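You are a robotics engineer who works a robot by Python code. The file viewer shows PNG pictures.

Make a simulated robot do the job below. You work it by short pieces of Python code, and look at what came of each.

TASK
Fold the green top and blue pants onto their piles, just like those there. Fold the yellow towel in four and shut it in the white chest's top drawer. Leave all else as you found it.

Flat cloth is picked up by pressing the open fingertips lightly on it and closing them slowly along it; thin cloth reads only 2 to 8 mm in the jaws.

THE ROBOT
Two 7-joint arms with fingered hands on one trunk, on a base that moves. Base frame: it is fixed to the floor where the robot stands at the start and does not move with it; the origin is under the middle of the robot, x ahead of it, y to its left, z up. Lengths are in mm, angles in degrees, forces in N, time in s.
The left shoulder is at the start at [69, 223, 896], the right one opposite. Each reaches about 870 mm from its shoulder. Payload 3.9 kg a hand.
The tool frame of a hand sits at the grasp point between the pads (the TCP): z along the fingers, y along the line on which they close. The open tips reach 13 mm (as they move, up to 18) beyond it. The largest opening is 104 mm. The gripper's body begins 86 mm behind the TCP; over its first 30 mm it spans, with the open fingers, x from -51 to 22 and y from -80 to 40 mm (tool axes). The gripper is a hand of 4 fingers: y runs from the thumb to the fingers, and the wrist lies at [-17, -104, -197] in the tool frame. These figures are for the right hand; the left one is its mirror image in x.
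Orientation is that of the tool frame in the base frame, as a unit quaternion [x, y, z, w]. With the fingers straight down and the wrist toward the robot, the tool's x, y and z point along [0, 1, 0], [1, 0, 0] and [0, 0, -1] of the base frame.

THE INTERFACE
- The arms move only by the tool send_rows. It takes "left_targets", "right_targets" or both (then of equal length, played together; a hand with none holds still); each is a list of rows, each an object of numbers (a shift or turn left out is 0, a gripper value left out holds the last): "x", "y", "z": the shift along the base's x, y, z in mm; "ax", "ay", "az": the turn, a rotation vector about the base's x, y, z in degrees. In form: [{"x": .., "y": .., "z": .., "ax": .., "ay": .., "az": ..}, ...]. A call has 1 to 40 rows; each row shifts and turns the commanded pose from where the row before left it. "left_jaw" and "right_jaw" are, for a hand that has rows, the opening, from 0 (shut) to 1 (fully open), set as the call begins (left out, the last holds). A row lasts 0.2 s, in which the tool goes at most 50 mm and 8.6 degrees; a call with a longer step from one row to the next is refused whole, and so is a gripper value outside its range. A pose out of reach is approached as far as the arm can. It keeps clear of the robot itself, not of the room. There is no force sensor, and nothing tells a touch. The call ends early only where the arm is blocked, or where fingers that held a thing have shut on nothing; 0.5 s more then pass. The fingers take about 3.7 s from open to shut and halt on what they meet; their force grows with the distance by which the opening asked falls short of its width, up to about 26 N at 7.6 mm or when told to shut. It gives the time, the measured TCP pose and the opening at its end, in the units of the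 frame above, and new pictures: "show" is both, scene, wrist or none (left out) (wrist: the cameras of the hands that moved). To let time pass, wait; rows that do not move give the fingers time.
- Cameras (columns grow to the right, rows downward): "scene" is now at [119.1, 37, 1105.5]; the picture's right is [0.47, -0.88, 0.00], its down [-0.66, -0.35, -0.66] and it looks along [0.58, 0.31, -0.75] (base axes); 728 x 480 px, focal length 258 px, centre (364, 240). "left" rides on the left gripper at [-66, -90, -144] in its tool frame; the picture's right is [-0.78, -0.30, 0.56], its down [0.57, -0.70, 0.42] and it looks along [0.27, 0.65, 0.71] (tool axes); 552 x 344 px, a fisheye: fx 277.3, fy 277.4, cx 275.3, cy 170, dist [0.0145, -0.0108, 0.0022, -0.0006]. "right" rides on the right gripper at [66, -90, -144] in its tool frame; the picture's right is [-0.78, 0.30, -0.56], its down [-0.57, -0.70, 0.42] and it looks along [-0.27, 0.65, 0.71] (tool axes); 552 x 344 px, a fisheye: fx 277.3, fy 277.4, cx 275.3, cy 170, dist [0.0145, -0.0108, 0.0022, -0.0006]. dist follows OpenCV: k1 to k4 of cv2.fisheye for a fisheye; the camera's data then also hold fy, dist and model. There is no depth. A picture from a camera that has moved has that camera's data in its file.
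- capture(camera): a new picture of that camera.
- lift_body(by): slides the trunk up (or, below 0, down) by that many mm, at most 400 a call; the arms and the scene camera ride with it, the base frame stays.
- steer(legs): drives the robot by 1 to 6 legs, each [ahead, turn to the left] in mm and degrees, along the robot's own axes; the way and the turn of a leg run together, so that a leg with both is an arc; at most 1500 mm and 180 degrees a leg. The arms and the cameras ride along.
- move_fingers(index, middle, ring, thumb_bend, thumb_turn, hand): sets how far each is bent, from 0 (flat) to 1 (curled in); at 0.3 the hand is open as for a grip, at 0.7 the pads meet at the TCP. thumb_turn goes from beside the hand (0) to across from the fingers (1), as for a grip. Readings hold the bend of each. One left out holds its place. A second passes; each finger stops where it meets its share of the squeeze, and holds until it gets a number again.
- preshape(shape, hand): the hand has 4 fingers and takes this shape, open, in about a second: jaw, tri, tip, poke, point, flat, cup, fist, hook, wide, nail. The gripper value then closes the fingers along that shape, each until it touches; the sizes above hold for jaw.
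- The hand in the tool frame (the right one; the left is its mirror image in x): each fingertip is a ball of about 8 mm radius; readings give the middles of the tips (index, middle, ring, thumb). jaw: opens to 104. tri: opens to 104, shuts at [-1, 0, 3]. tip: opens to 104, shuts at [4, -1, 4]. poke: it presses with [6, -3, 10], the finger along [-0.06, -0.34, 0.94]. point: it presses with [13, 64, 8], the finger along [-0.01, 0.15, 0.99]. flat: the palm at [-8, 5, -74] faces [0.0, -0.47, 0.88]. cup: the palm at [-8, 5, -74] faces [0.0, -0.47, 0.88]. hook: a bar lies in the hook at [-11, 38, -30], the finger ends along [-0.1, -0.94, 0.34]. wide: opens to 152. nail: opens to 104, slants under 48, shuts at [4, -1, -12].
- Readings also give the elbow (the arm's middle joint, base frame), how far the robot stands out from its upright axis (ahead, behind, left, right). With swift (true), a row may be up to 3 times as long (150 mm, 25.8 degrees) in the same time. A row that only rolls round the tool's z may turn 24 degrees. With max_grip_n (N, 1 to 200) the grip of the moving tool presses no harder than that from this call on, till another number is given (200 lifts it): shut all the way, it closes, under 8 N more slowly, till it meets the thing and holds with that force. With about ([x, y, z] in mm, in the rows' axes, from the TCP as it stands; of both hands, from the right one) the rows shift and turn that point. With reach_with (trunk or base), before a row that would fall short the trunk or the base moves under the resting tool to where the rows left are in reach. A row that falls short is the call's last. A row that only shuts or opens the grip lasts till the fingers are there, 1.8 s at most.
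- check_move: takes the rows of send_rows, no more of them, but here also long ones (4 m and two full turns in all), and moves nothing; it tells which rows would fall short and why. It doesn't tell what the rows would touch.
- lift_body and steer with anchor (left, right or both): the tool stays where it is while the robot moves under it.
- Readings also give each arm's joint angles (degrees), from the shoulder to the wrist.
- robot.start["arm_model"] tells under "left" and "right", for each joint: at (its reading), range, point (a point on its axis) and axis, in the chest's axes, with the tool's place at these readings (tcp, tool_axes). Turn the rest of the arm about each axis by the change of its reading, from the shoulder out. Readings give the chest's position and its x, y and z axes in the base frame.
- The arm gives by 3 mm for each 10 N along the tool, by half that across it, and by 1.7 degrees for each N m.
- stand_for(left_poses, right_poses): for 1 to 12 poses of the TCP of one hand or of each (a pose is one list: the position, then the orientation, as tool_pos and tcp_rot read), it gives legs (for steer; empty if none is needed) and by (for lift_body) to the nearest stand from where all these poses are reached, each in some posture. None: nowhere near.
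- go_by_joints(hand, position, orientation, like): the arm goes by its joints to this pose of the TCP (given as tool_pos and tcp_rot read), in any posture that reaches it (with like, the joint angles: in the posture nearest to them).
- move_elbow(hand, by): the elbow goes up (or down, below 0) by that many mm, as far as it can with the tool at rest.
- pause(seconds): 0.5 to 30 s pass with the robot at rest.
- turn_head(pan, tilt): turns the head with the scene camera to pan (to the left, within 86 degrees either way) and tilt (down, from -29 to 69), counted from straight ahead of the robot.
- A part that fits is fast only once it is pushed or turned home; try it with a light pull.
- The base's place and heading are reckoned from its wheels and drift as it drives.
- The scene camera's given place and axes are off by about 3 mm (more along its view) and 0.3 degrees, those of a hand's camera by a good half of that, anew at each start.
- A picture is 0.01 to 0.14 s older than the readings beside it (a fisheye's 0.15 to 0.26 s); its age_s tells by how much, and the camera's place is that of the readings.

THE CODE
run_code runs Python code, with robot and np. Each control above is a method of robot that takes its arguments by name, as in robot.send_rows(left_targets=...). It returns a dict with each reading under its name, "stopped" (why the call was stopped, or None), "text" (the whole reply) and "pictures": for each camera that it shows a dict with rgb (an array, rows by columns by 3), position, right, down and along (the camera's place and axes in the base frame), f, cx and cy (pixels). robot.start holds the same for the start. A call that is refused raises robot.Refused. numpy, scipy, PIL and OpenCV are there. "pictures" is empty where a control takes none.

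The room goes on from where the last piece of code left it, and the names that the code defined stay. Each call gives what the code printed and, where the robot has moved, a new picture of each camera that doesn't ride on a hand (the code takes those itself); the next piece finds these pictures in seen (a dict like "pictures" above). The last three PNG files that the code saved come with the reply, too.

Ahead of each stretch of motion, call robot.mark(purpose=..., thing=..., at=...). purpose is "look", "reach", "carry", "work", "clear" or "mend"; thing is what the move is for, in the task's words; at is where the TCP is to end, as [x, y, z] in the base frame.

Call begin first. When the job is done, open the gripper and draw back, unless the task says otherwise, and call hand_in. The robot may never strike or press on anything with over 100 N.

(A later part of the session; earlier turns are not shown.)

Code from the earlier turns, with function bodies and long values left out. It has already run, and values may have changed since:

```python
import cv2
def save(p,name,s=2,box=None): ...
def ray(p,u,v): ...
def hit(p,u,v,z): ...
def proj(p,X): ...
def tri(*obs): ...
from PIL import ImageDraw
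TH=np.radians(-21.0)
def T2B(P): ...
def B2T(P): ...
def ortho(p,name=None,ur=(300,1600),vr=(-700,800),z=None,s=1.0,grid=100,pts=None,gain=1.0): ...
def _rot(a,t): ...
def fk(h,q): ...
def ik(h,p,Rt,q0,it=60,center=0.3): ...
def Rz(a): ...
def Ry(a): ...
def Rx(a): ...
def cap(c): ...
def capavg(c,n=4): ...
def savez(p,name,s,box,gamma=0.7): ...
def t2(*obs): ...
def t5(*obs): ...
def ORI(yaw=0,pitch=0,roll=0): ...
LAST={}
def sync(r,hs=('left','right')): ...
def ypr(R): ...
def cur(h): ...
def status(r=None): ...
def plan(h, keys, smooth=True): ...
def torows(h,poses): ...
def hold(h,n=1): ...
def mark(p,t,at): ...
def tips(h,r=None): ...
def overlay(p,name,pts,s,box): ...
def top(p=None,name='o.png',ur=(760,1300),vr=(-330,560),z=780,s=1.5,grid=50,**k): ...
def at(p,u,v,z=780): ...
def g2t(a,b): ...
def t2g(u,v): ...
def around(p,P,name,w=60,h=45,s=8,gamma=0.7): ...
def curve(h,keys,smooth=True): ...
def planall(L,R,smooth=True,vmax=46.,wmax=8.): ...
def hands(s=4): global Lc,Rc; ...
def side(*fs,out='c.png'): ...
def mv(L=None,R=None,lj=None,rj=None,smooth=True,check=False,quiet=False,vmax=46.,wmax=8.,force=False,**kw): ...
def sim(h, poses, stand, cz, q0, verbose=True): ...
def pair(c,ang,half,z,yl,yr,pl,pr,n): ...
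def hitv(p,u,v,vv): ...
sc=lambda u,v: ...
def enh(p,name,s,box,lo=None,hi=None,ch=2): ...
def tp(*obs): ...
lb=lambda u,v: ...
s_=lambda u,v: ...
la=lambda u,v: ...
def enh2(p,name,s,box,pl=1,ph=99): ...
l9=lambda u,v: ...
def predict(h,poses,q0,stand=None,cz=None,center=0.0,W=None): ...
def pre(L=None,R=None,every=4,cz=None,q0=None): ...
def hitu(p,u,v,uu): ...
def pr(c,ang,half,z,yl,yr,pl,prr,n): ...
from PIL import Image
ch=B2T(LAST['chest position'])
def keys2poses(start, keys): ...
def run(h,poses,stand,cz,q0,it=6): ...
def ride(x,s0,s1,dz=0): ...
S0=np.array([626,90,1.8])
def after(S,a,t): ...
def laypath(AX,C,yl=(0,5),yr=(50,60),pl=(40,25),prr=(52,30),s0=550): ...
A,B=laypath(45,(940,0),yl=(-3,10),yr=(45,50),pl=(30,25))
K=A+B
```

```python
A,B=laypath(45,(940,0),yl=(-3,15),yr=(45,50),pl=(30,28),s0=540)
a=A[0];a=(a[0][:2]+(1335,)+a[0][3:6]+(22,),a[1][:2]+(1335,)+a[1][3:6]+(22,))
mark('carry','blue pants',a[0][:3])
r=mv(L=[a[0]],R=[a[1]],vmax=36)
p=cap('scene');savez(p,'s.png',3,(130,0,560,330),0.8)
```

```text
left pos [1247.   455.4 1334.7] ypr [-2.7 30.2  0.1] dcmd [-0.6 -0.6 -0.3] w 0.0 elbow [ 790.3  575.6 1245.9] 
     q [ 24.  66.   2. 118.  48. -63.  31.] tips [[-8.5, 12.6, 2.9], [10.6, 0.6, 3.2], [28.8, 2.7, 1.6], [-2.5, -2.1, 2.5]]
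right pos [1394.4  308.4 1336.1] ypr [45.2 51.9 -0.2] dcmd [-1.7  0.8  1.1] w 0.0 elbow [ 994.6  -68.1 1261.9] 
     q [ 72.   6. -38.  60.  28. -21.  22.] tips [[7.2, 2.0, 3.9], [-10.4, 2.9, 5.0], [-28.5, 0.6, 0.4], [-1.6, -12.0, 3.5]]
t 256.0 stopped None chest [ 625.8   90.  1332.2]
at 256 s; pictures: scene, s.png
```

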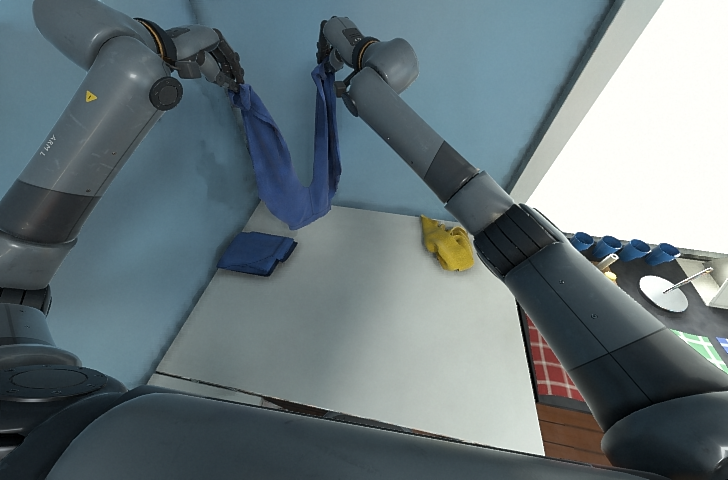

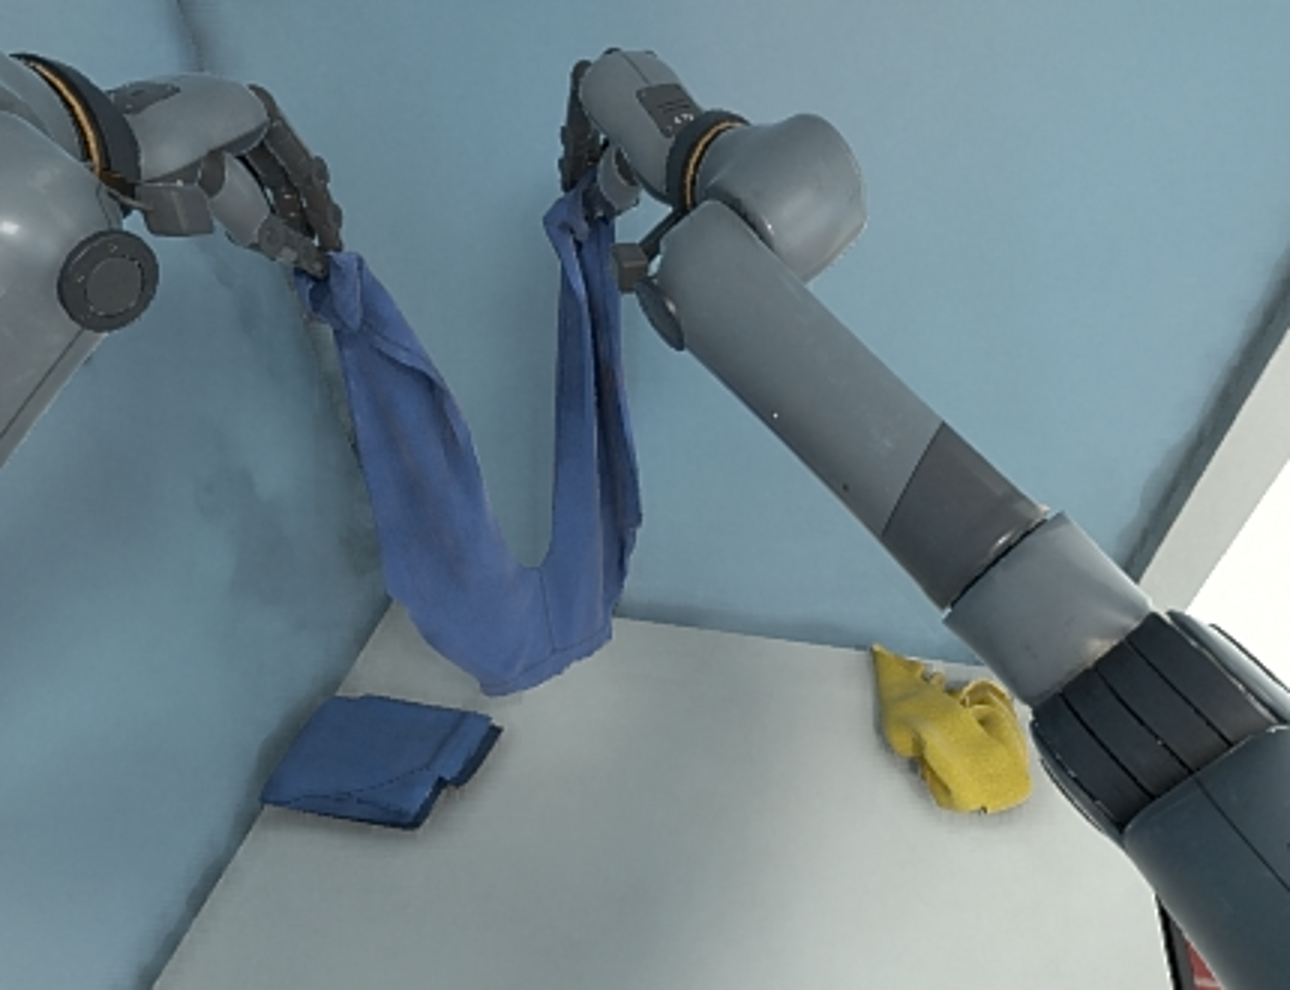

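```python
p=cap('scene');savez(p,'s.png',5,(200,40,380,260),0.7)
def hitplane(p,px,py,c,n):
    o=B2T(p['position']);X=at(p,px,py,780);d=X-o
    t=((np.array(c)-o[:2])@n)/(d[:2]@n);return np.round(o+t*d)
n=np.array([.707,.707])
for px,py in [(291,231),(333,214),(315,223),(311,189),(259,196),(343,174)]:
    print((px,py),hitplane(p,px,py,(1321,382),n))
Lc=cap('left');Rc=cap('right')
I=Image.new('RGB',(1104,344));I.paste(Image.fromarray(Lc['rgb']),(0,0));I.paste(Image.fromarray(Rc['rgb']),(552,0));I.resize((1656,516)).save('h.png')
```

```text
(291, 231) [1259.  444.  867.]
(333, 214) [1374.  329.  852.]
(315, 223) [1322.  381.  851.]
(311, 189) [1330.  373. 1002.]
(259, 196) [1223.  480. 1052.]
(343, 174) [1413.  290. 1006.]
at 260 s; pictures: s.png, h.png
```

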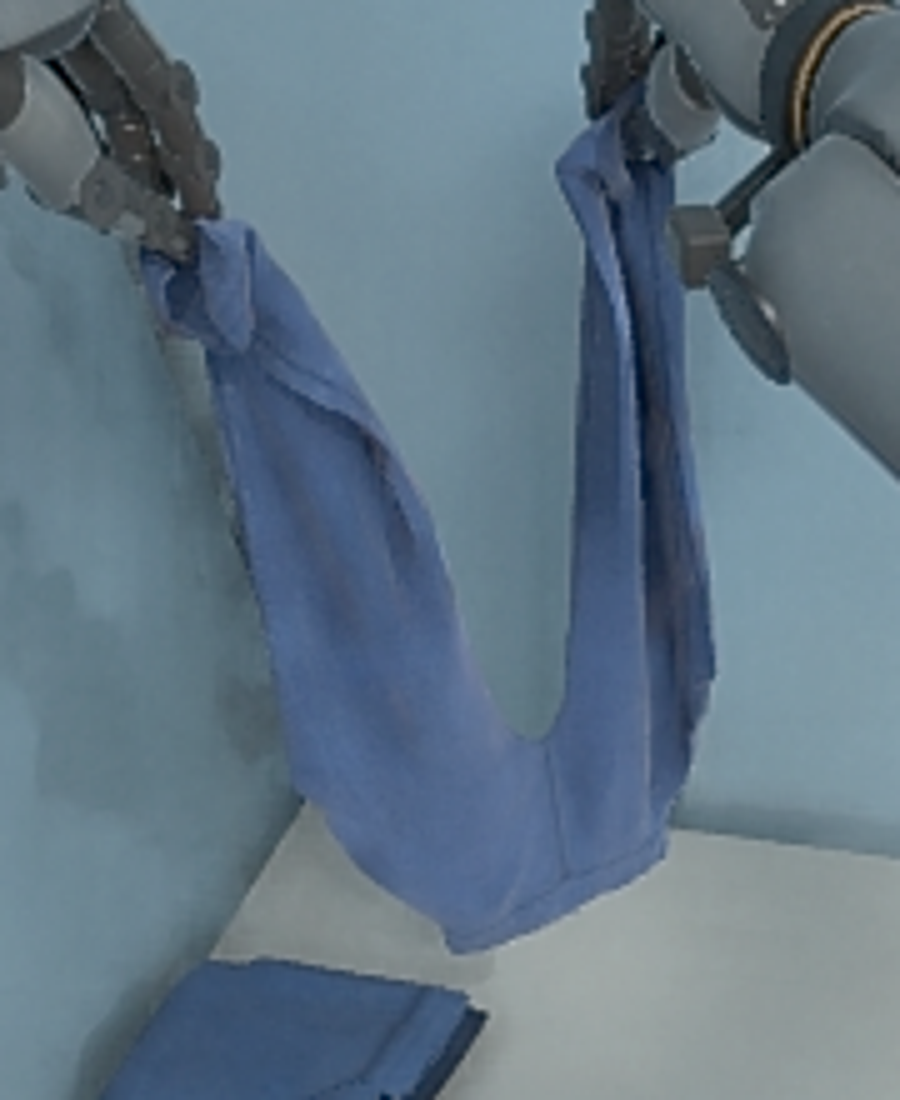

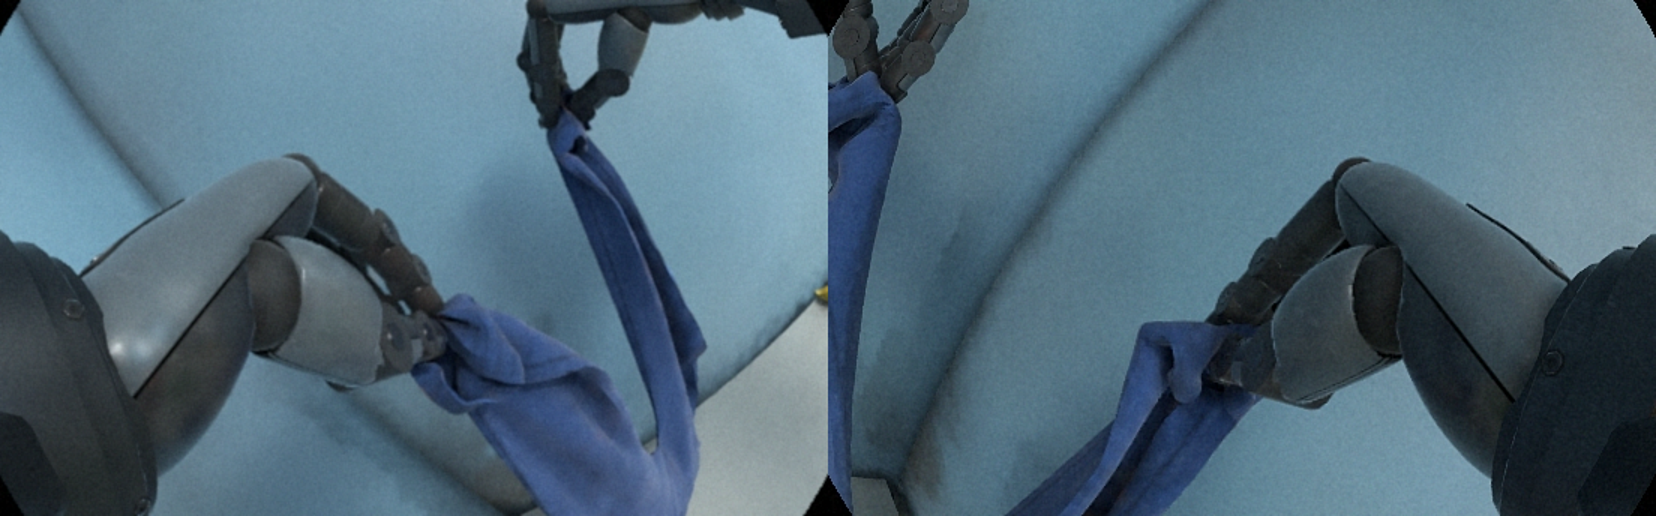

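```python
mark('carry','blue pants',B[-1][0][:3])
r=mv(L=[k[0] for k in B],R=[k[1] for k in B],vmax=34)
p=top(None,'o.png',ur=(780,1500),vr=(-300,690),z=780,s=1.3)
```

```text
left pos [865.   73.  817.3] ypr [15.4 27.9 -0.1] dcmd [-0.8 -1.2 -0.7] w 0.0 elbow [ 566.1  336.3 1068. ] 
     q [-25.  12. -71.  83. -89. -76. 113.] tips [[-8.5, 12.6, 2.9], [10.9, 0.3, 3.9], [28.8, 2.7, 1.6], [-2.5, -2.1, 2.5]]
right pos [1012.1  -73.7  819.7] ypr [50.  30.  -0.1] dcmd [-2.1  0.6  1.7] w 0.0 elbow [ 670.7 -362.9 1160.1] 
     q [-14.  57. -48. 103.  16.  16.  11.] tips [[7.2, 2.0, 3.9], [-10.4, 2.9, 5.0], [-28.5, 0.6, 0.4], [-1.6, -12.0, 3.5]]
t 267.2 stopped None chest [ 625.7   90.1 1332.5]
at 267 s; pictures: scene, o.png
```

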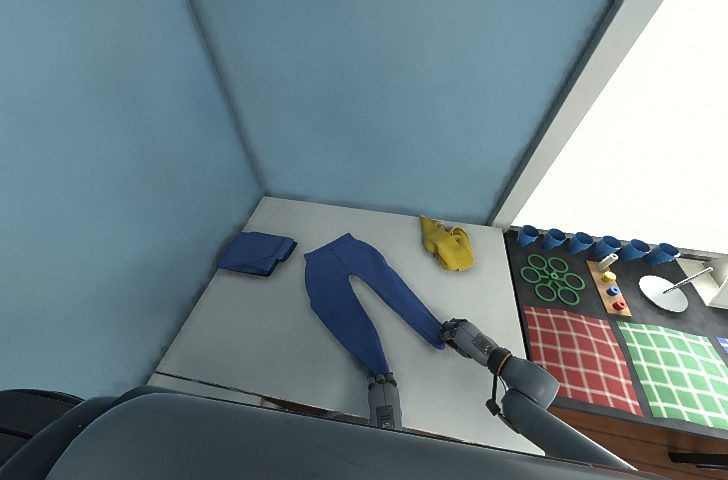

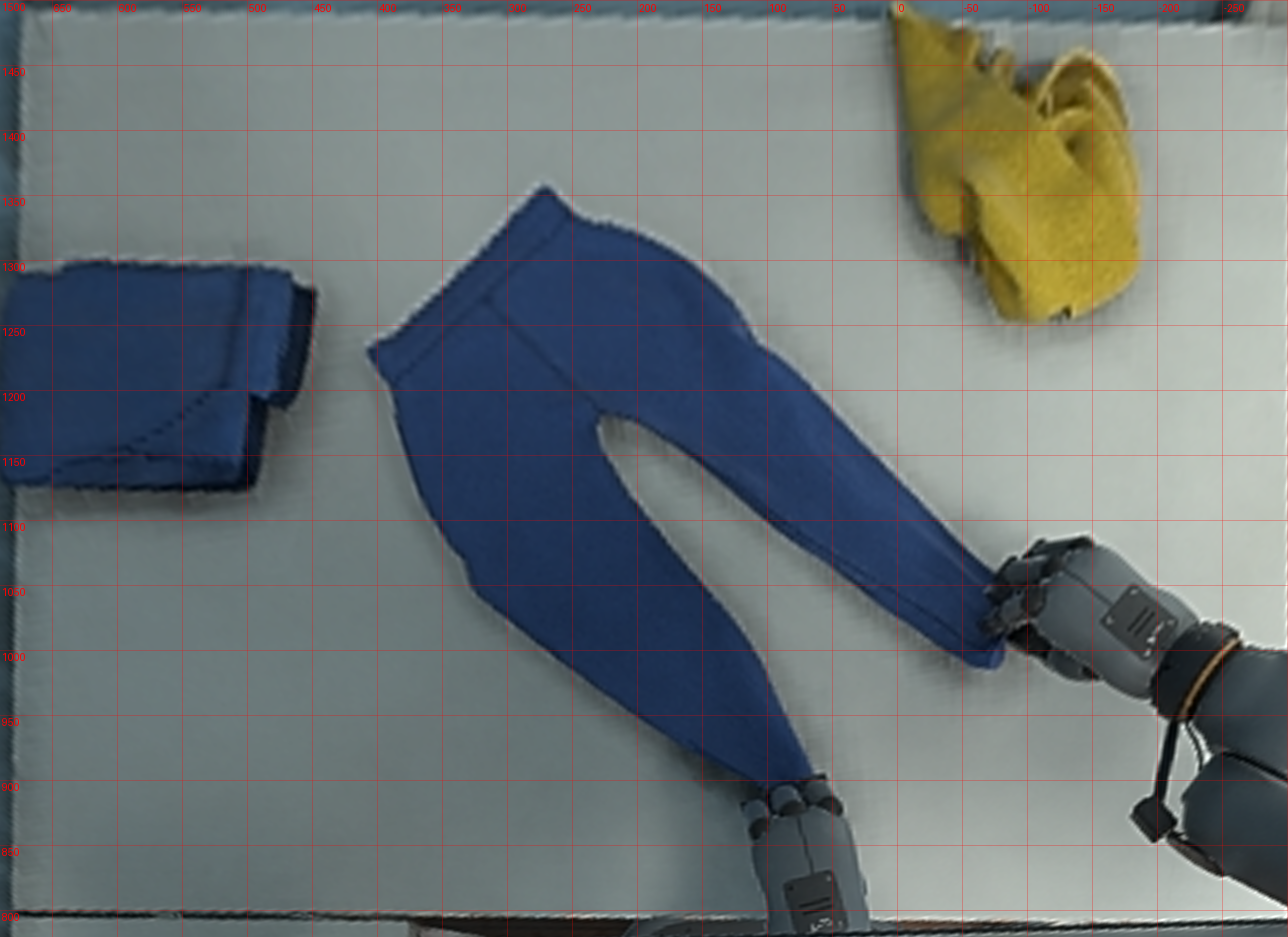

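```python
p=capavg('scene',8);P_lay=p
Lc=capavg('left',3);Rc=capavg('right',3)
def gam(a,g=0.6): return (255*(np.asarray(a)/255.)**g).astype(np.uint8)
I=Image.new('RGB',(552,688));I.paste(Image.fromarray(gam(Lc['rgb'])),(0,0));I.paste(Image.fromarray(gam(Rc['rgb'])),(0,344));I.resize((1380,1720),Image.BICUBIC).save('h.png')
a=p['rgb'][222:392,285:475].astype(float);b=a[...,2]
g=np.clip((b-50)/(130-50),0,1)*255
Image.fromarray(g.astype(np.uint8)).resize((190*7,170*7),Image.BICUBIC).save('s.png')
```

```text
at 267 s; pictures: h.png, s.png
```

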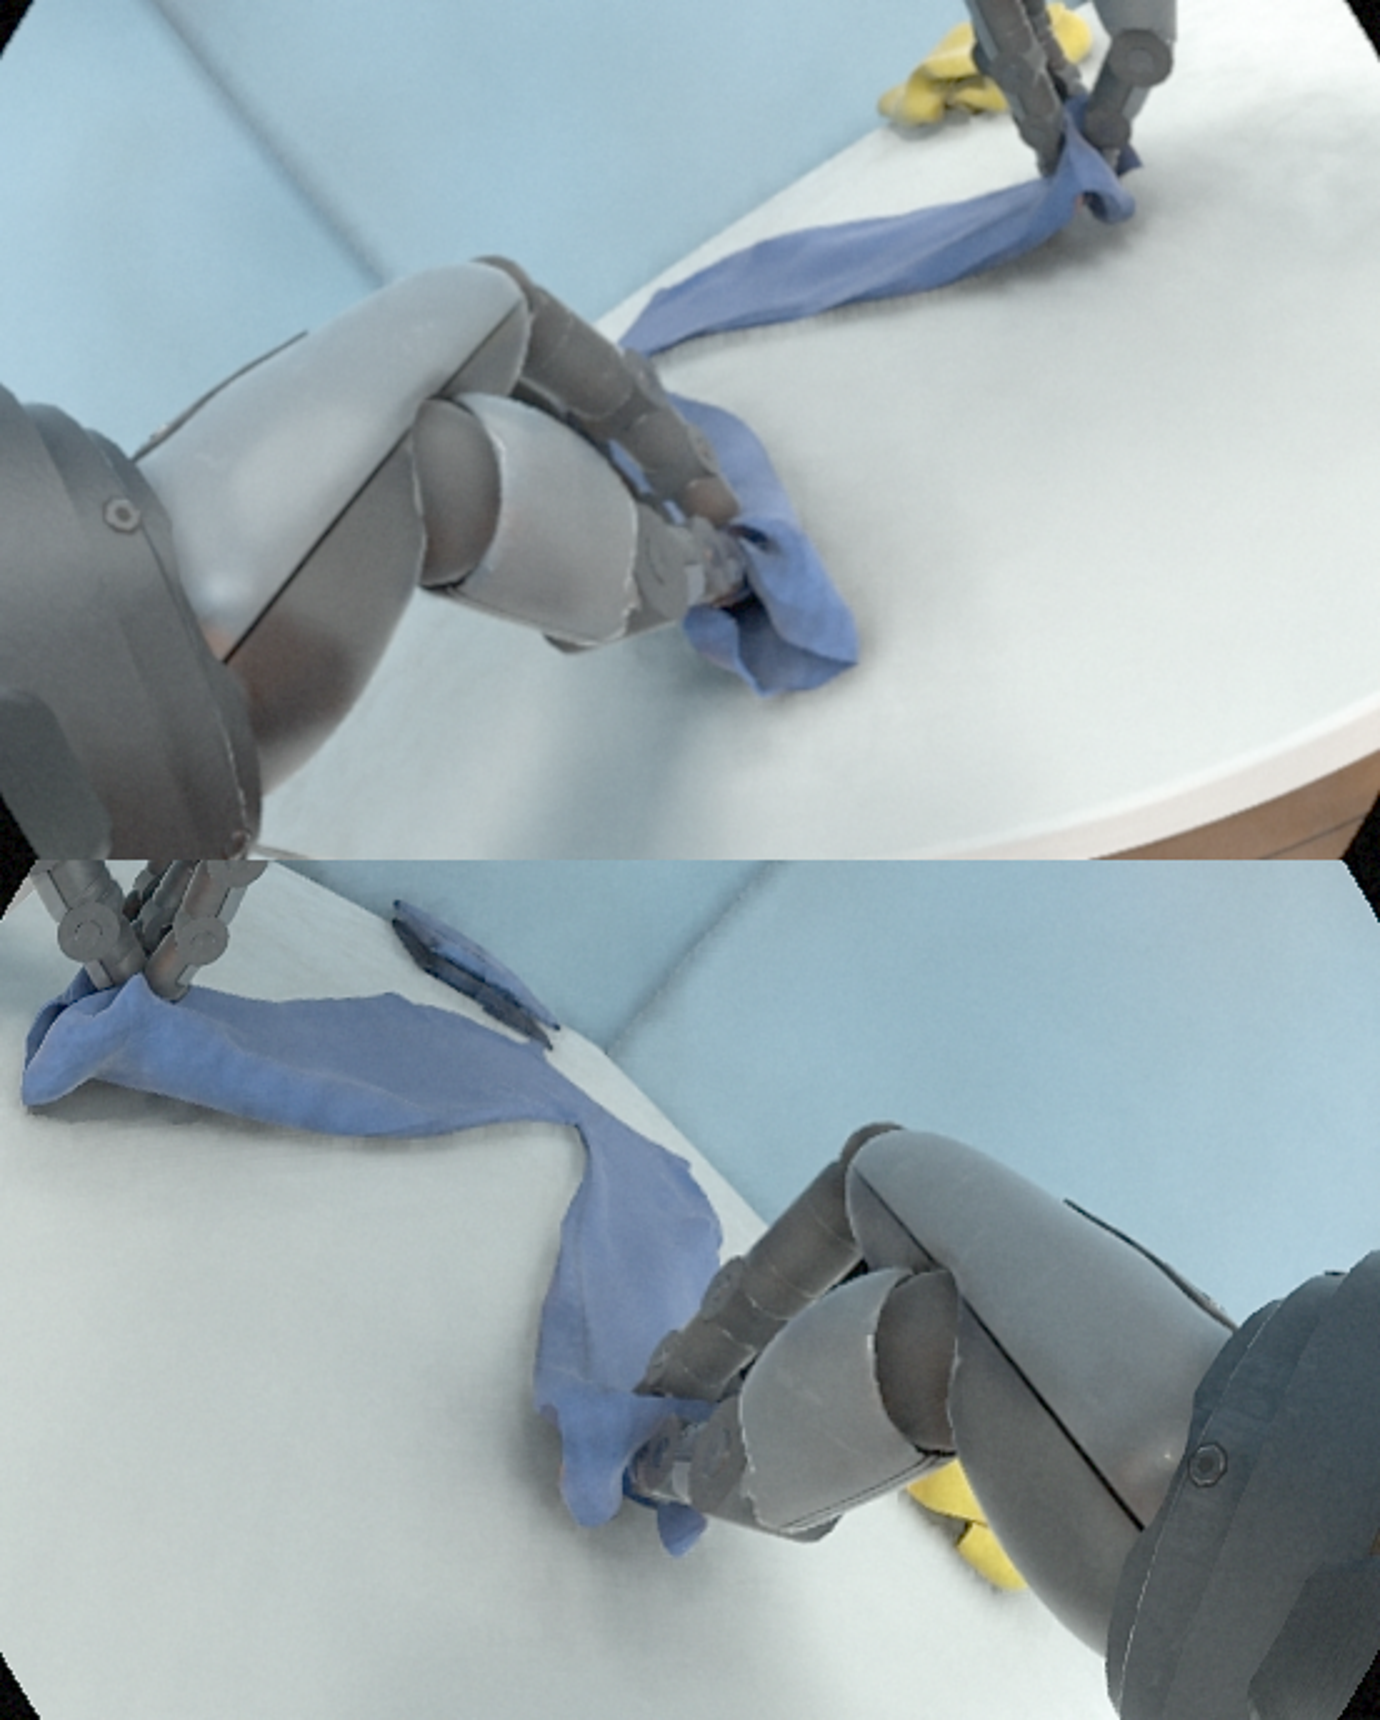

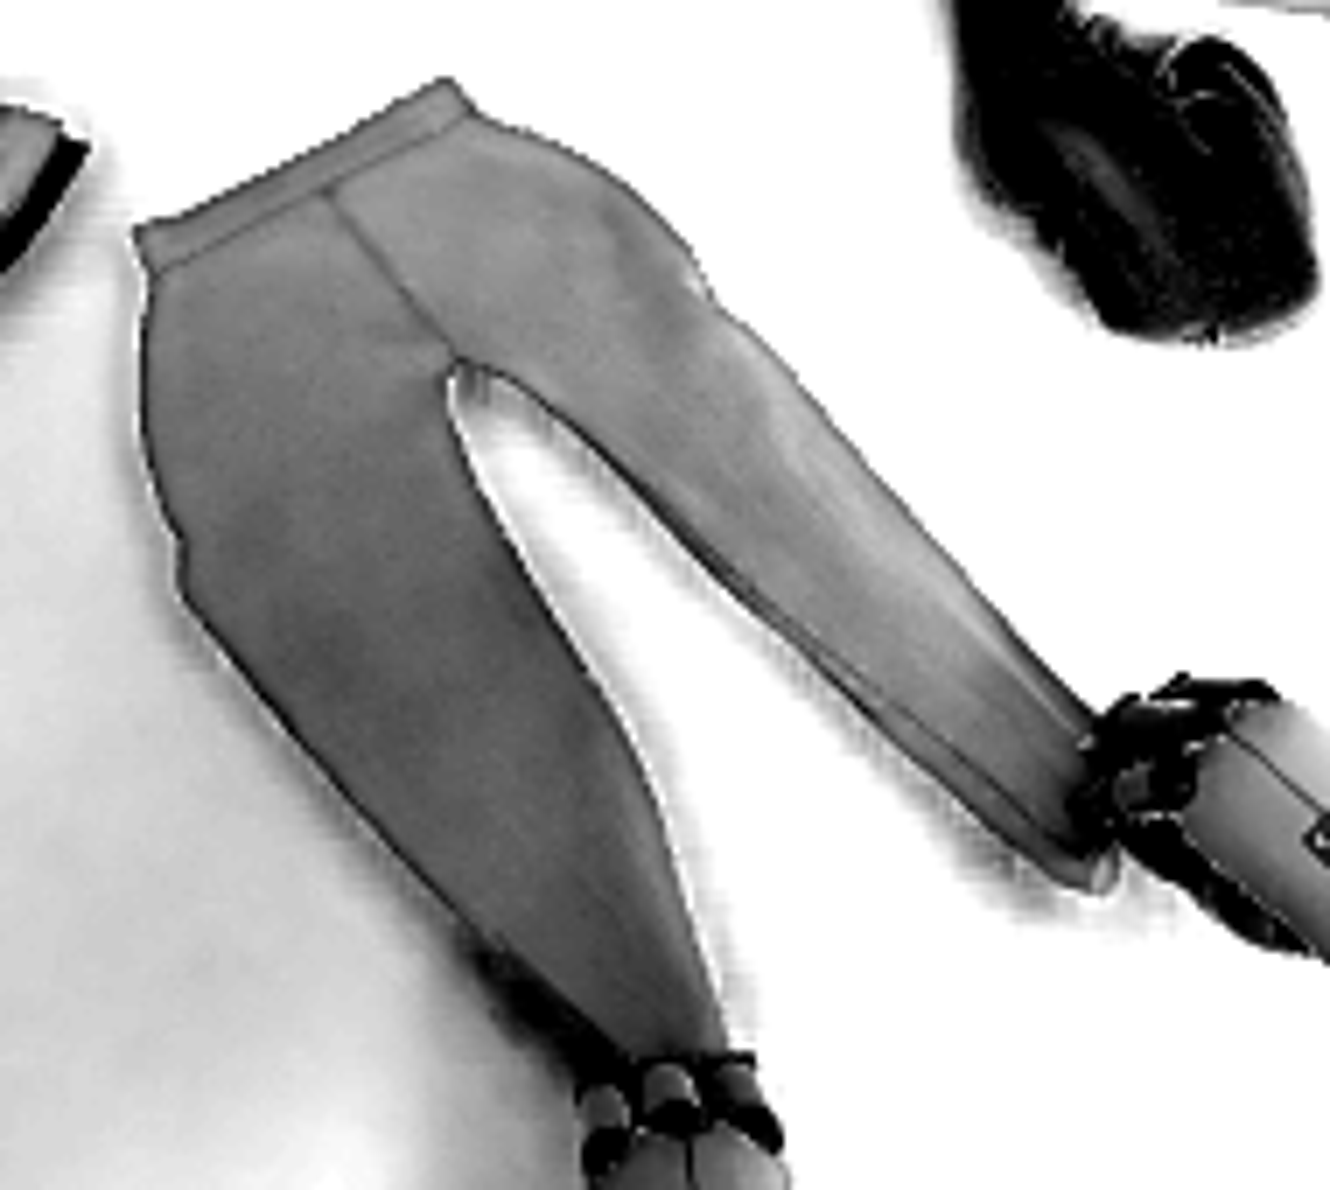

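```python
W=np.array([1291.,338.]);ax=np.radians(45.5);D=-np.array([np.cos(ax),np.sin(ax)]);N=np.array([-np.sin(ax),np.cos(ax)])
def ST(s,t): return tuple(np.round(W+s*D+t*N,1))
def st(x): return np.round([(np.array(x[:2])-W)@D,(np.array(x[:2])-W)@N])
print(st(cur('left')),st(cur('right')))
L1=[ST(491,135)+(808,20,22,0,5)];R1=[ST(492,-118)+(808,50,22,0,5)]
L2=[ST(495,135)+(808,20,22,0,3),ST(512,135)+(812,20,22,0,3),ST(490,130)+(880,5,20,0,4),ST(280,40)+(930,-25,15,0,8),ST(70,-100)+(880,-45,10,0,8)]
R2=[ST(496,-118)+(808,50,22,0,3),ST(513,-118)+(812,50,22,0,3),ST(505,-125)+(870,65,15,0,4),ST(470,-140)+(890,100,5,0,8),ST(440,-145)+(870,130,0,0,8)]
L3=[ST(70,-115)+(791,-45,3,0,6),ST(70,-80)+(860,-45,10,0,4),ST(70,0)+(890,-45,15,0,4),ST(70,110)+(810,-45,25,0,6)]
R3=[ST(440,-140)+(791,135,0,0,6),ST(440,-100)+(890,135,-5,0,4),ST(440,0)+(915,135,-10,0,4),ST(440,150)+(810,135,-25,0,6)]
pre(L=L1+L2+L3,R=R1+R2+R3,every=4)
mv(L=L1+L2+L3,R=R1+R2+R3,check=True)
```

```text
[486. 118.] [488. -92.]
left 0 [861.6  77.2 814.9] q [-26.  12. -71.  84. -88. -76. 112.] e 0 elbow [ 562.  337. 1070.]
left 4 [850.6  82.4 808. ] q [-28.  11. -70.  85. -85. -76. 112.] e 0 elbow [ 553.  331. 1073.]
left 8 [844.   75.8 808.5] q [-28.  11. -71.  84. -85. -77. 112.] e 0 elbow [ 552.  327. 1074.]
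left 12 [841.6  71.3 842.4] q [-29.  15. -73.  93. -84. -75. 104.] e 0 elbow [ 544.  349. 1080.]
left 16 [885.6  95.2 898.7] q [-26.  29. -71. 115. -71. -62.  83.] e 0 elbow [ 559.  417. 1091.]
left 20 [1003.9  145.3  925.8] q [-10.  40. -58. 126. -32. -50.  60.] e 0 elbow [ 648.  480. 1097.]
left 24 [1135.6  183.5  925.6] q [ 16.  50. -56. 114.   6. -36.  45.] e 0 elbow [ 774.  519. 1142.]
left 28 [1281.7  213.   897.9] q [ 55.  47. -84.  80.  61. -13.  14.] e 0 elbow [ 919.  477. 1233.]
left 32 [1318.9  215.3  849. ] q [ 59.  31. -80.  53. 104. -21. -32.] e 0 elbow [ 951.  403. 1215.]
left 36 [1324.   207.5  791. ] q [ 53.  12. -56.  27.  90. -31. -48.] e 21 elbow [ 941.  320. 1172.]
left 40 [1299.  232.  860.] q [ 43.  35. -57.  66.  78. -28. -26.] e 0 elbow [ 903.  439. 1169.]
left 44 [1241.9  288.1  890. ] q [ 31.  52. -52.  88.  80. -24. -26.] e 0 elbow [ 837.  518. 1181.]
left 48 [1188.7  340.4  853.7] q [ 16.  54. -39.  88. 105. -23. -59.] e 0 elbow [ 777.  537. 1165.]
left 50 [1163.5  365.2  810. ] q [  9.  46. -27.  79. 116. -32. -82.] e 0 elbow [ 750.  514. 1129.]
right 0 [1019.6  -80.3  814.9] q [-11.  58. -50. 103.  16.  14.  13.] e 0 elbow [ 681. -366. 1163.]
right 4 [1030.3  -95.6  808. ] q [ -7.  61. -53. 102.  17.   9.  16.] e 0 elbow [ 701. -373. 1173.]
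right 8 [1023.7 -102.3  808.5] q [ -8.  62. -52. 103.  17.  10.  16.] e 0 elbow [ 696. -376. 1177.]
right 12 [1019.3 -110.4  839.9] q [ -1.  73. -58. 109.  16.  10.  22.] e 0 elbow [ 723. -399. 1222.]
right 16 [1034.  -107.9  878.3] q [ 40.  82. -96. 107.   1.  19.  43.] e 0 elbow [ 818. -398. 1299.]
right 20 [1053.   -99.8  888.6] q [  60.   75. -111.   97.  -16.   32.   56.] e 0 elbow [ 876. -371. 1317.]
right 24 [1069.3  -90.7  888.5] q [  66.   67. -113.   87.  -26.   44.   58.] e 0 elbow [ 915. -341. 1313.]
right 28 [1083.5  -80.6  878. ] q [  68.   58. -112.   77.  -34.   55.   53.] e 0 elbow [ 945. -307. 1299.]
right 32 [1085.6  -76.3  845.7] q [  64.   51. -110.   68.  -37.   59.   48.] e 0 elbow [ 953. -285. 1269.]
right 36 [1082.5  -74.   791. ] q [  58.   43. -108.   56.  -38.   60.   43.] e 0 elbow [ 951. -260. 1224.]
right 40 [1053.9  -45.9  890. ] q [  70.   57. -109.   86.  -49.   53.   63.] e 0 elbow [ 951. -301. 1306.]
right 44 [982.6  24.2 915. ] q [  78.   53. -112.  103.  -63.   42.   88.] e 0 elbow [ 969. -278. 1330.]
right 48 [911.3  94.3 865.4] q [  83.   30. -119.  102.  -85.   32.  126.] e 0 elbow [1009. -164. 1316.]
right 50 [875.6 129.3 810. ] q [  81.   12. -121.   92.  -98.   34.  146.] e 0 elbow [1001.  -83. 1276.]
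rows 51 | left hand would fall short: row 18, 19 (row 18: joint 3 at its end (1 is at the shoulder); short by 15.0 mm and 1.0 degrees; another posture of the arm reaches the last pose; with reach_with the robot looks for a place from which the rows are in reach)
at 267 s; pictures: scene
```

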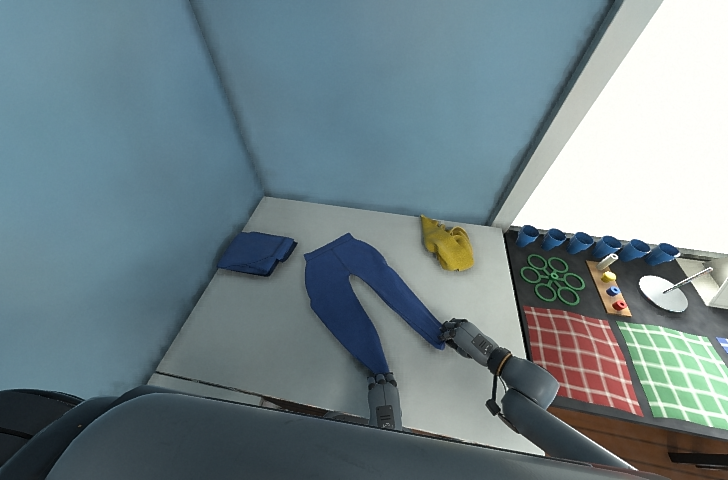

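```python
mark('carry','blue pants',L1[0][:3])
mv(L=L1,R=R1,quiet=True)
mark('clear','blue pants',L2[1][:3])
mv(L=[ST(493,135)+(808,20,22,0,4),ST(506,135)+(811,20,22,0,4)],R=[ST(494,-118)+(808,50,22,0,4),ST(507,-118)+(811,50,22,0,4)],lj=0.45,rj=0.45,quiet=True)
Lh=[ST(512,133)+(850,15,22,0,2),ST(470,125)+(930,0,20,0,3),ST(280,70)+(985,-25,18,0,6),ST(110,-40)+(990,-42,12,0,7)]
Rh=[ST(514,-122)+(850,52,22,0,2),ST(510,-140)+(915,65,18,0,3),ST(490,-170)+(965,90,12,0,6),ST(470,-185)+(985,115,8,0,7)]
pre(L=Lh,R=Rh,every=6)
mark('reach','blue pants',Lh[-1][:3])
mv(L=Lh,R=Rh)
p=top(None,'o.png',ur=(780,1420),vr=(-250,500),z=780,s=1.7)
```

```text
left 0 [837.6  67.  829.1] q [-23.  14. -79.  88. -79. -83. 110.] e 0 elbow [ 573.  345. 1066.]
left 6 [918.6 120.8 956.5] q [-16.  39. -72. 130. -57. -64.  74.] e 0 elbow [ 608.  471. 1100.]
left 12 [1101.6  205.1  987.4] q [ 14.  64. -55. 128.   2. -37.  55.] e 0 elbow [ 753.  563. 1194.]
left 17 [1242.4  231.5  990. ] q [ 54.  63. -77. 103.  53. -21.  25.] e 0 elbow [ 879.  536. 1276.]
right 0 [1018.  -110.3  830. ] q [-10.  67. -50. 107.  17.  10.  17.] e 0 elbow [ 692. -388. 1197.]
right 6 [1045.5 -127.2  937.3] q [ 36.  90. -87. 110.  -5.  27.  51.] e 0 elbow [ 793. -409. 1328.]
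right 12 [1077.3 -130.4  973.4] q [ 55.  83. -94.  94. -27.  52.  64.] e 0 elbow [ 849. -388. 1334.]
right 17 [1093.5 -126.9  985. ] q [ 62.  75. -94.  84. -35.  67.  61.] e 0 elbow [ 887. -365. 1327.]
left pos [1241.7  229.9  988.5] ypr [-41.5  11.9   0. ] dcmd [-0.7 -1.6 -1.5] w 47.3 elbow [ 880.4  536.1 1277. ] 
     q [ 54.  63. -78. 103.  50. -20.  28.] tips [[-9.4, 32.6, 3.6], [11.2, 30.8, 4.1], [32.0, 30.6, 1.1], [-0.3, -32.4, 2.9]]
right pos [1092.5 -125.7  985.2] ypr [114.8   8.   -0. ] dcmd [-1.   1.2  0.2] w 47.2 elbow [ 886.8 -365.6 1328. ] 
     q [ 62.  75. -94.  85. -35.  66.  62.] tips [[9.9, 30.3, 4.8], [-10.4, 30.6, 4.0], [-31.7, 31.4, -0.2], [-0.4, -33.3, 2.7]]
t 276.7 stopped None chest [ 626.3   89.7 1333.2]
at 277 s; pictures: scene, o.png
```

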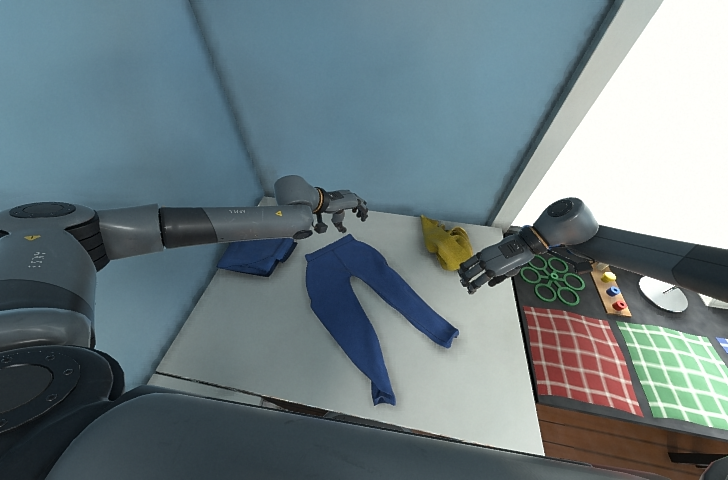

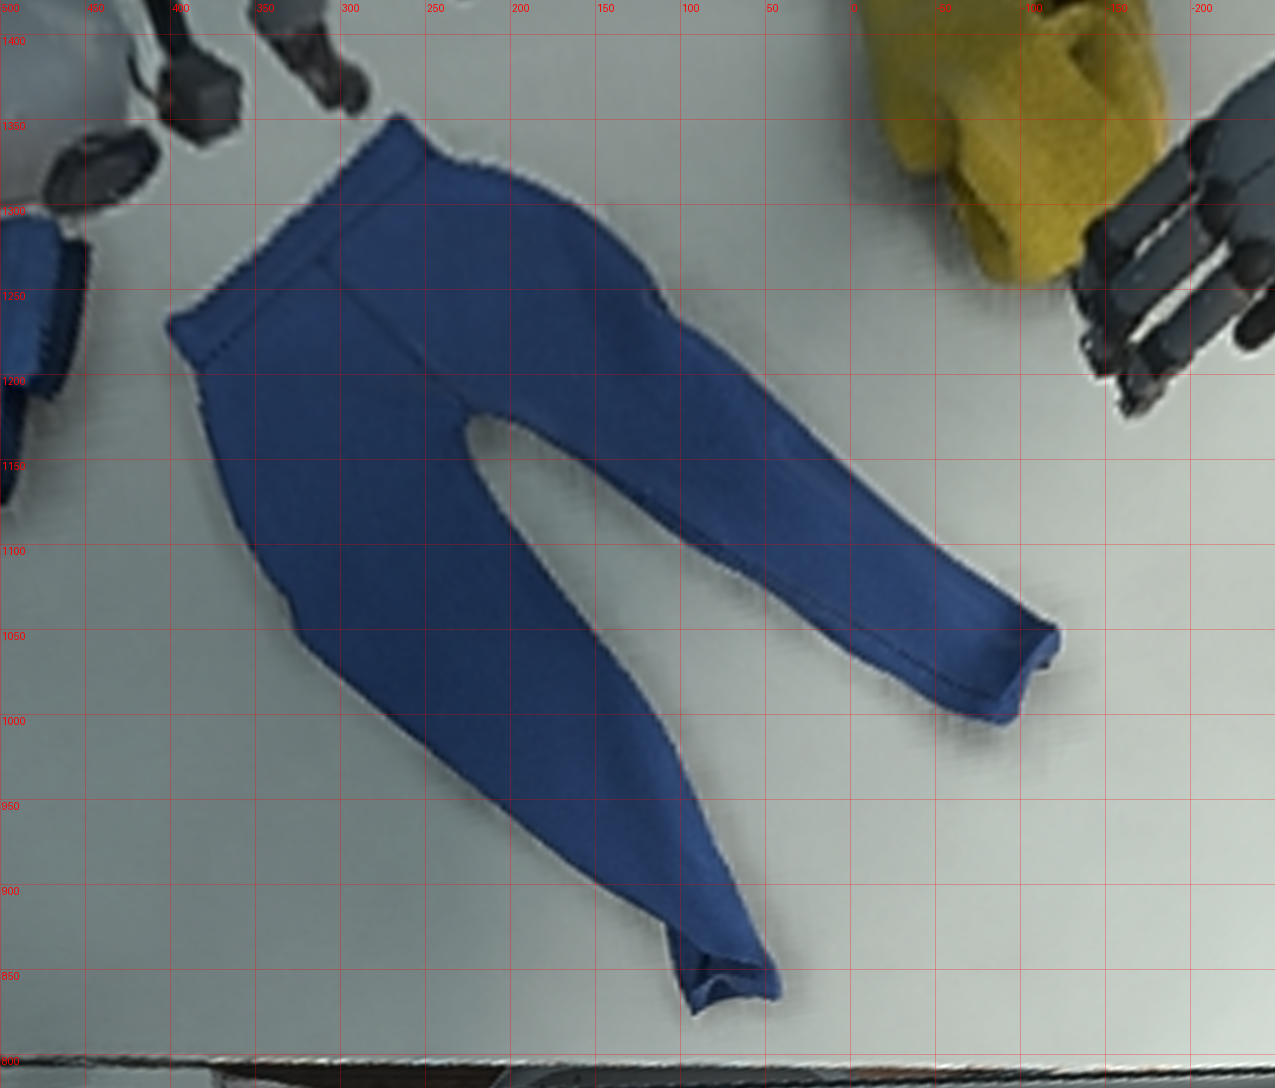

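```python
P1=p
Lc=capavg('left',3);Rc=capavg('right',3)
I=Image.new('RGB',(552,688));I.paste(Image.fromarray(gam(Lc['rgb'])),(0,0));I.paste(Image.fromarray(gam(Rc['rgb'])),(0,344));I.resize((1380,1720),Image.BICUBIC).save('h.png')
def blue(p,name,box,s,lo=50,hi=135):
    b=p['rgb'][box[1]:box[3],box[0]:box[2],2].astype(float)
    g=np.clip((b-lo)/(hi-lo),0,1)*255
    Image.fromarray(g.astype(np.uint8)).resize((int(b.shape[1]*s),int(b.shape[0]*s)),Image.BICUBIC).save(name)
blue(p,'s.png',(335,290,475,420),9)
```

```text
at 277 s; pictures: h.png, s.png
```

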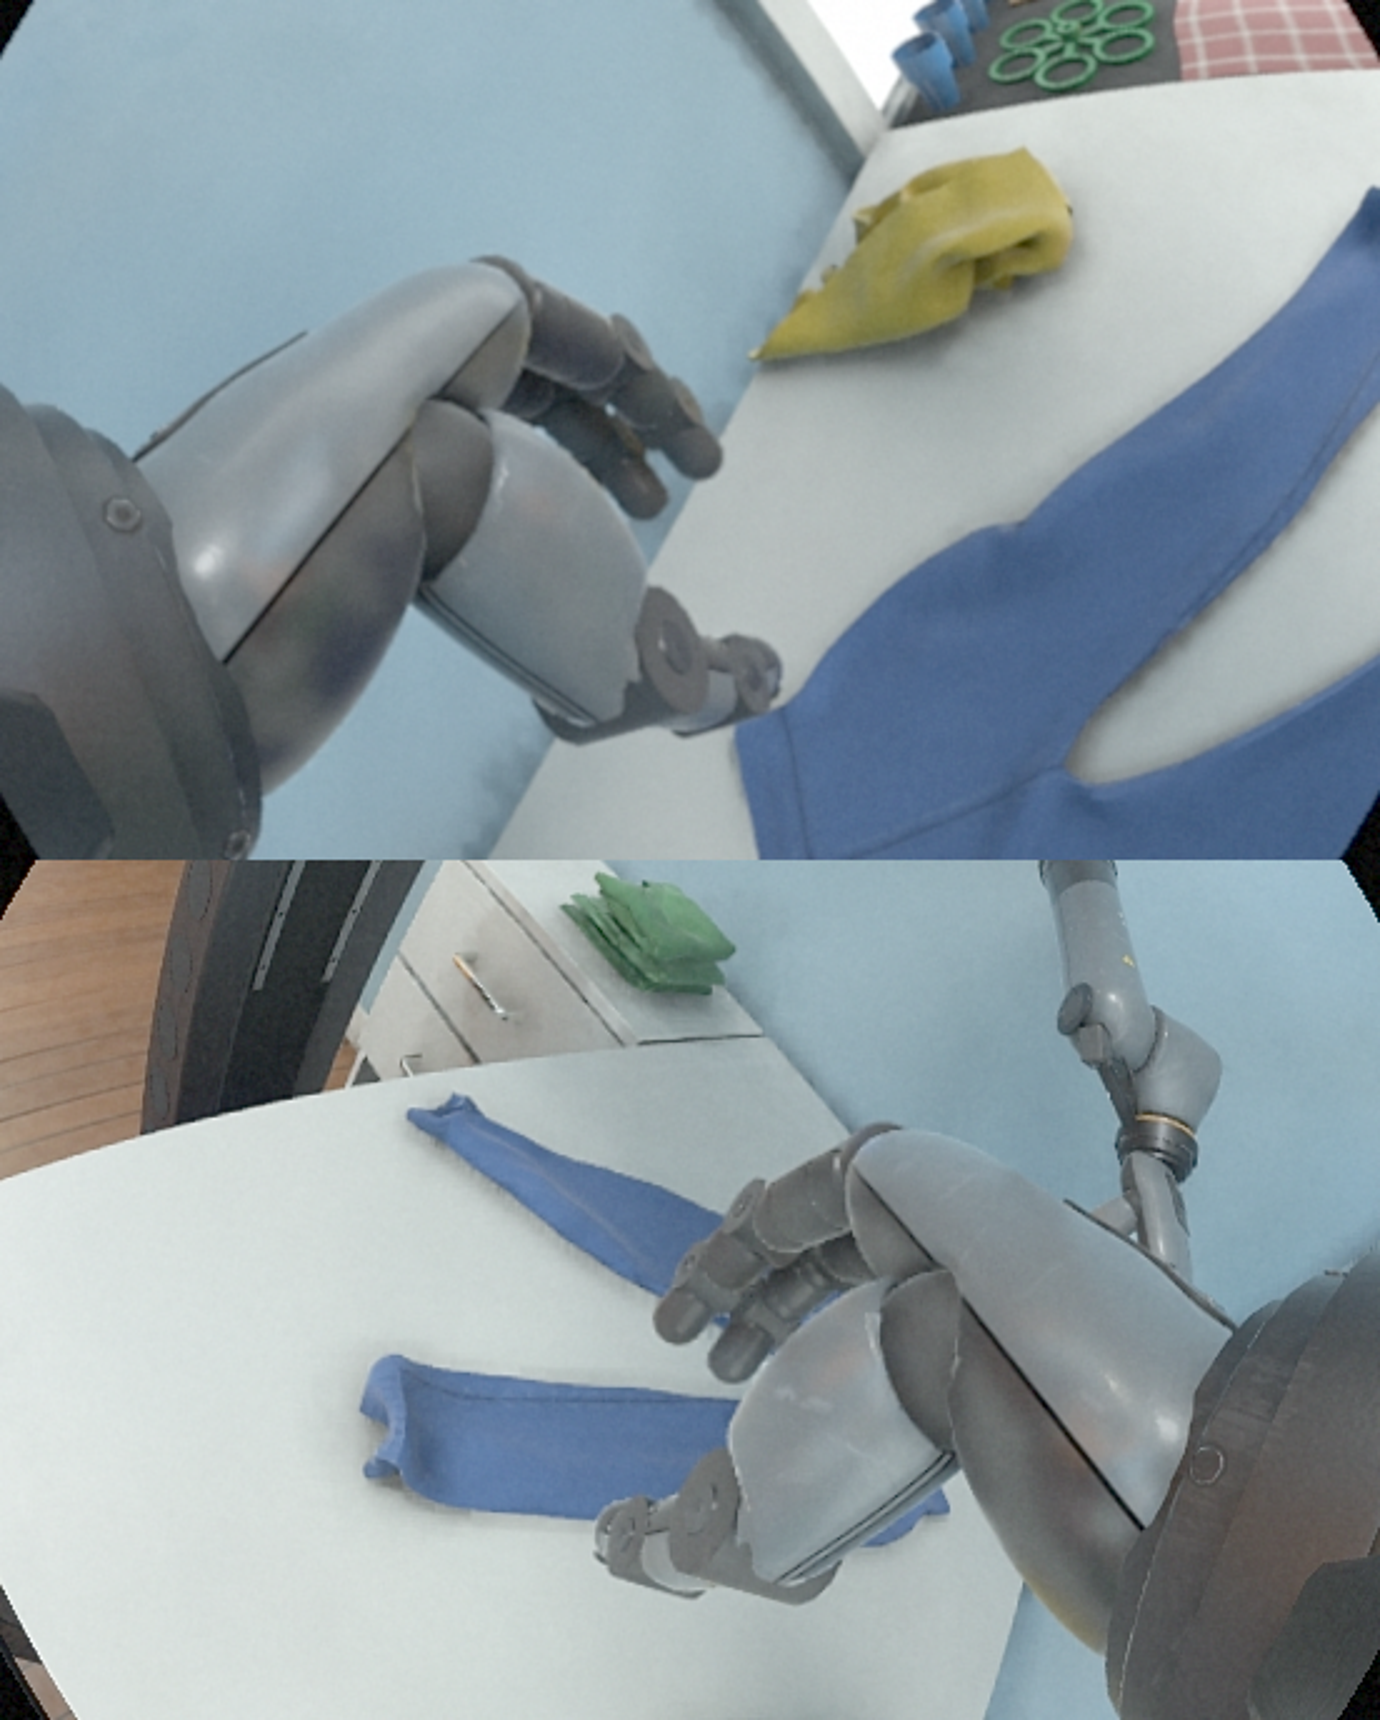

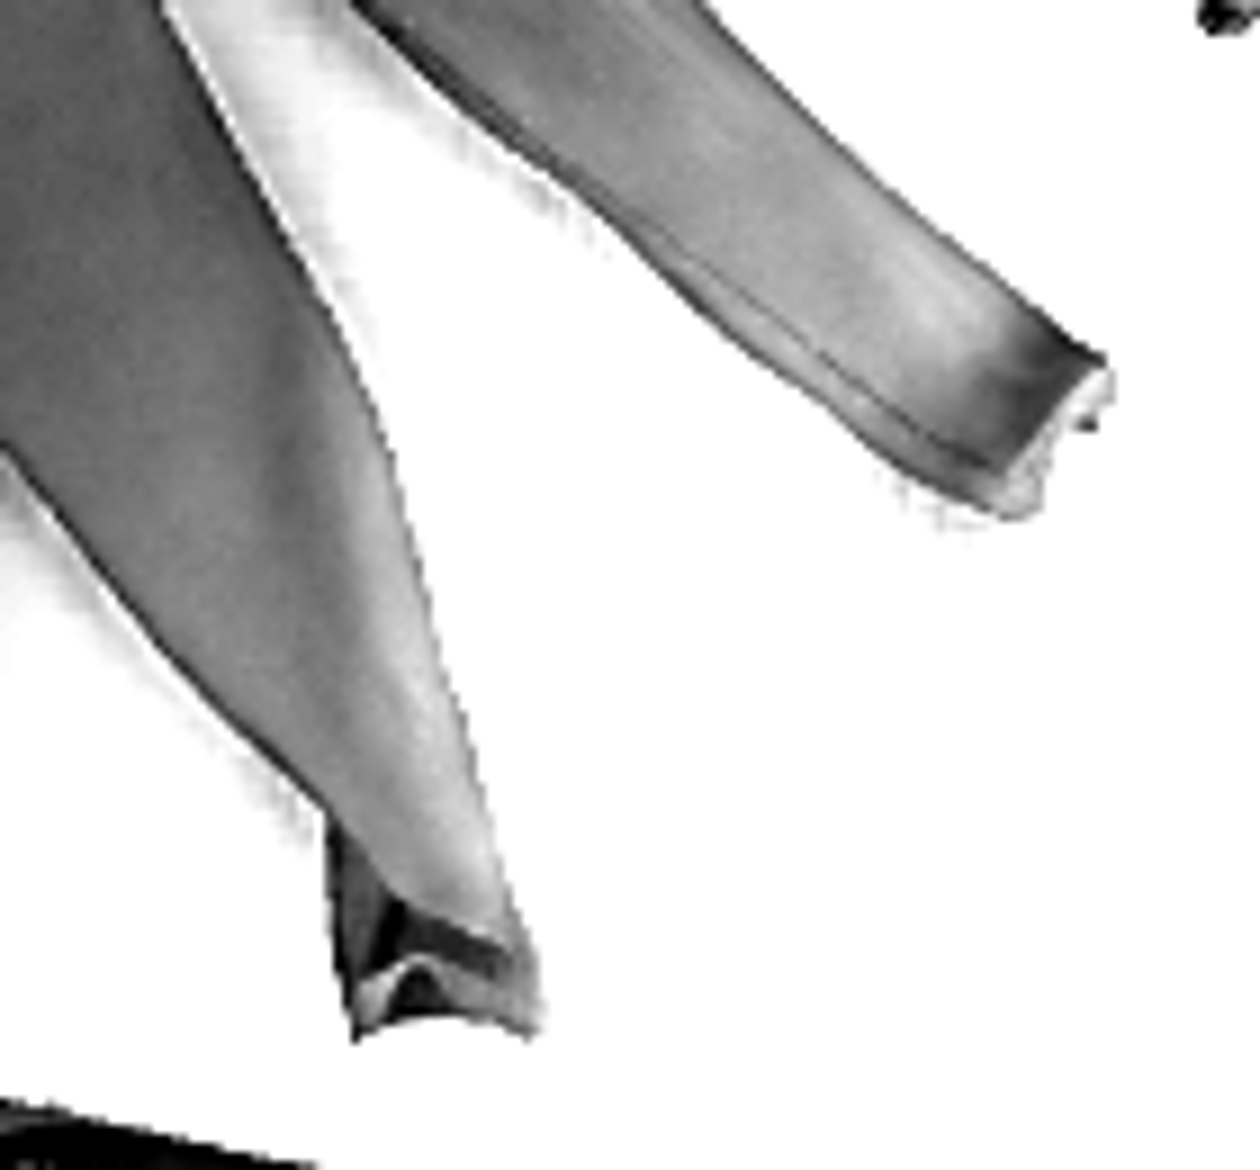

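```python
W=np.array([1289.,331.]);ax=np.radians(44.);D=-np.array([np.cos(ax),np.sin(ax)]);N=np.array([-np.sin(ax),np.cos(ax)])
def sto(p,name='o.png',sr=(-40,580),tr=(-230,230),z=780,s=2.0,grid=50,g=0.7,pts=None,mirror=False):
    ss=np.arange(sr[0],sr[1],1/s);ts=np.arange(tr[1],tr[0],-1/s)
    S,T=np.meshgrid(ss,ts,indexing='ij')
    X=T2B(np.stack([W[0]+S*D[0]+T*N[0],W[1]+S*D[1]+T*N[1],np.full_like(S,z)],-1)).reshape(-1,3)
    uv=np.nan_to_num(proj(p,X),nan=-10).reshape(S.shape+(2,)).astype(np.float32)
    im=gam(cv2.remap(p['rgb'],uv[...,0],uv[...,1],cv2.INTER_CUBIC),g)
    if mirror: im=(0.65*im+0.35*im[:,::-1]).astype(np.uint8)
    I=Image.fromarray(im);d=ImageDraw.Draw(I,'RGBA')
    if grid:
        for u in range(int(np.ceil(sr[0]/grid)*grid),int(sr[1])+1,grid):
            y=(u-sr[0])*s;d.line([(0,y),(I.width,y)],fill=(255,0,0,70));d.text((2,y+1),str(u),fill=(255,0,0,255))
        for v in range(int(np.ceil(tr[0]/grid)*grid),int(tr[1])+1,grid):
            x=(tr[1]-v)*s;d.line([(x,0),(x,I.height)],fill=(255,0,0,70));d.text((x+2,2),str(v),fill=(255,0,0,255))
    for q in (pts if pts is not None else []):
        x=(tr[1]-q[1])*s;y=(q[0]-sr[0])*s;d.ellipse([x-8*s,y-8*s,x+8*s,y+8*s],outline=(255,0,255,255))
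    I.save(name)
sto(P1,'o.png',mirror=True)
sto(Lc,'l.png',sr=(-40,400),tr=(-230,100))
sto(Rc,'r.png',sr=(300,580),tr=(-230,230))
```

```text
at 277 s; pictures: o.png, l.png, r.png
```

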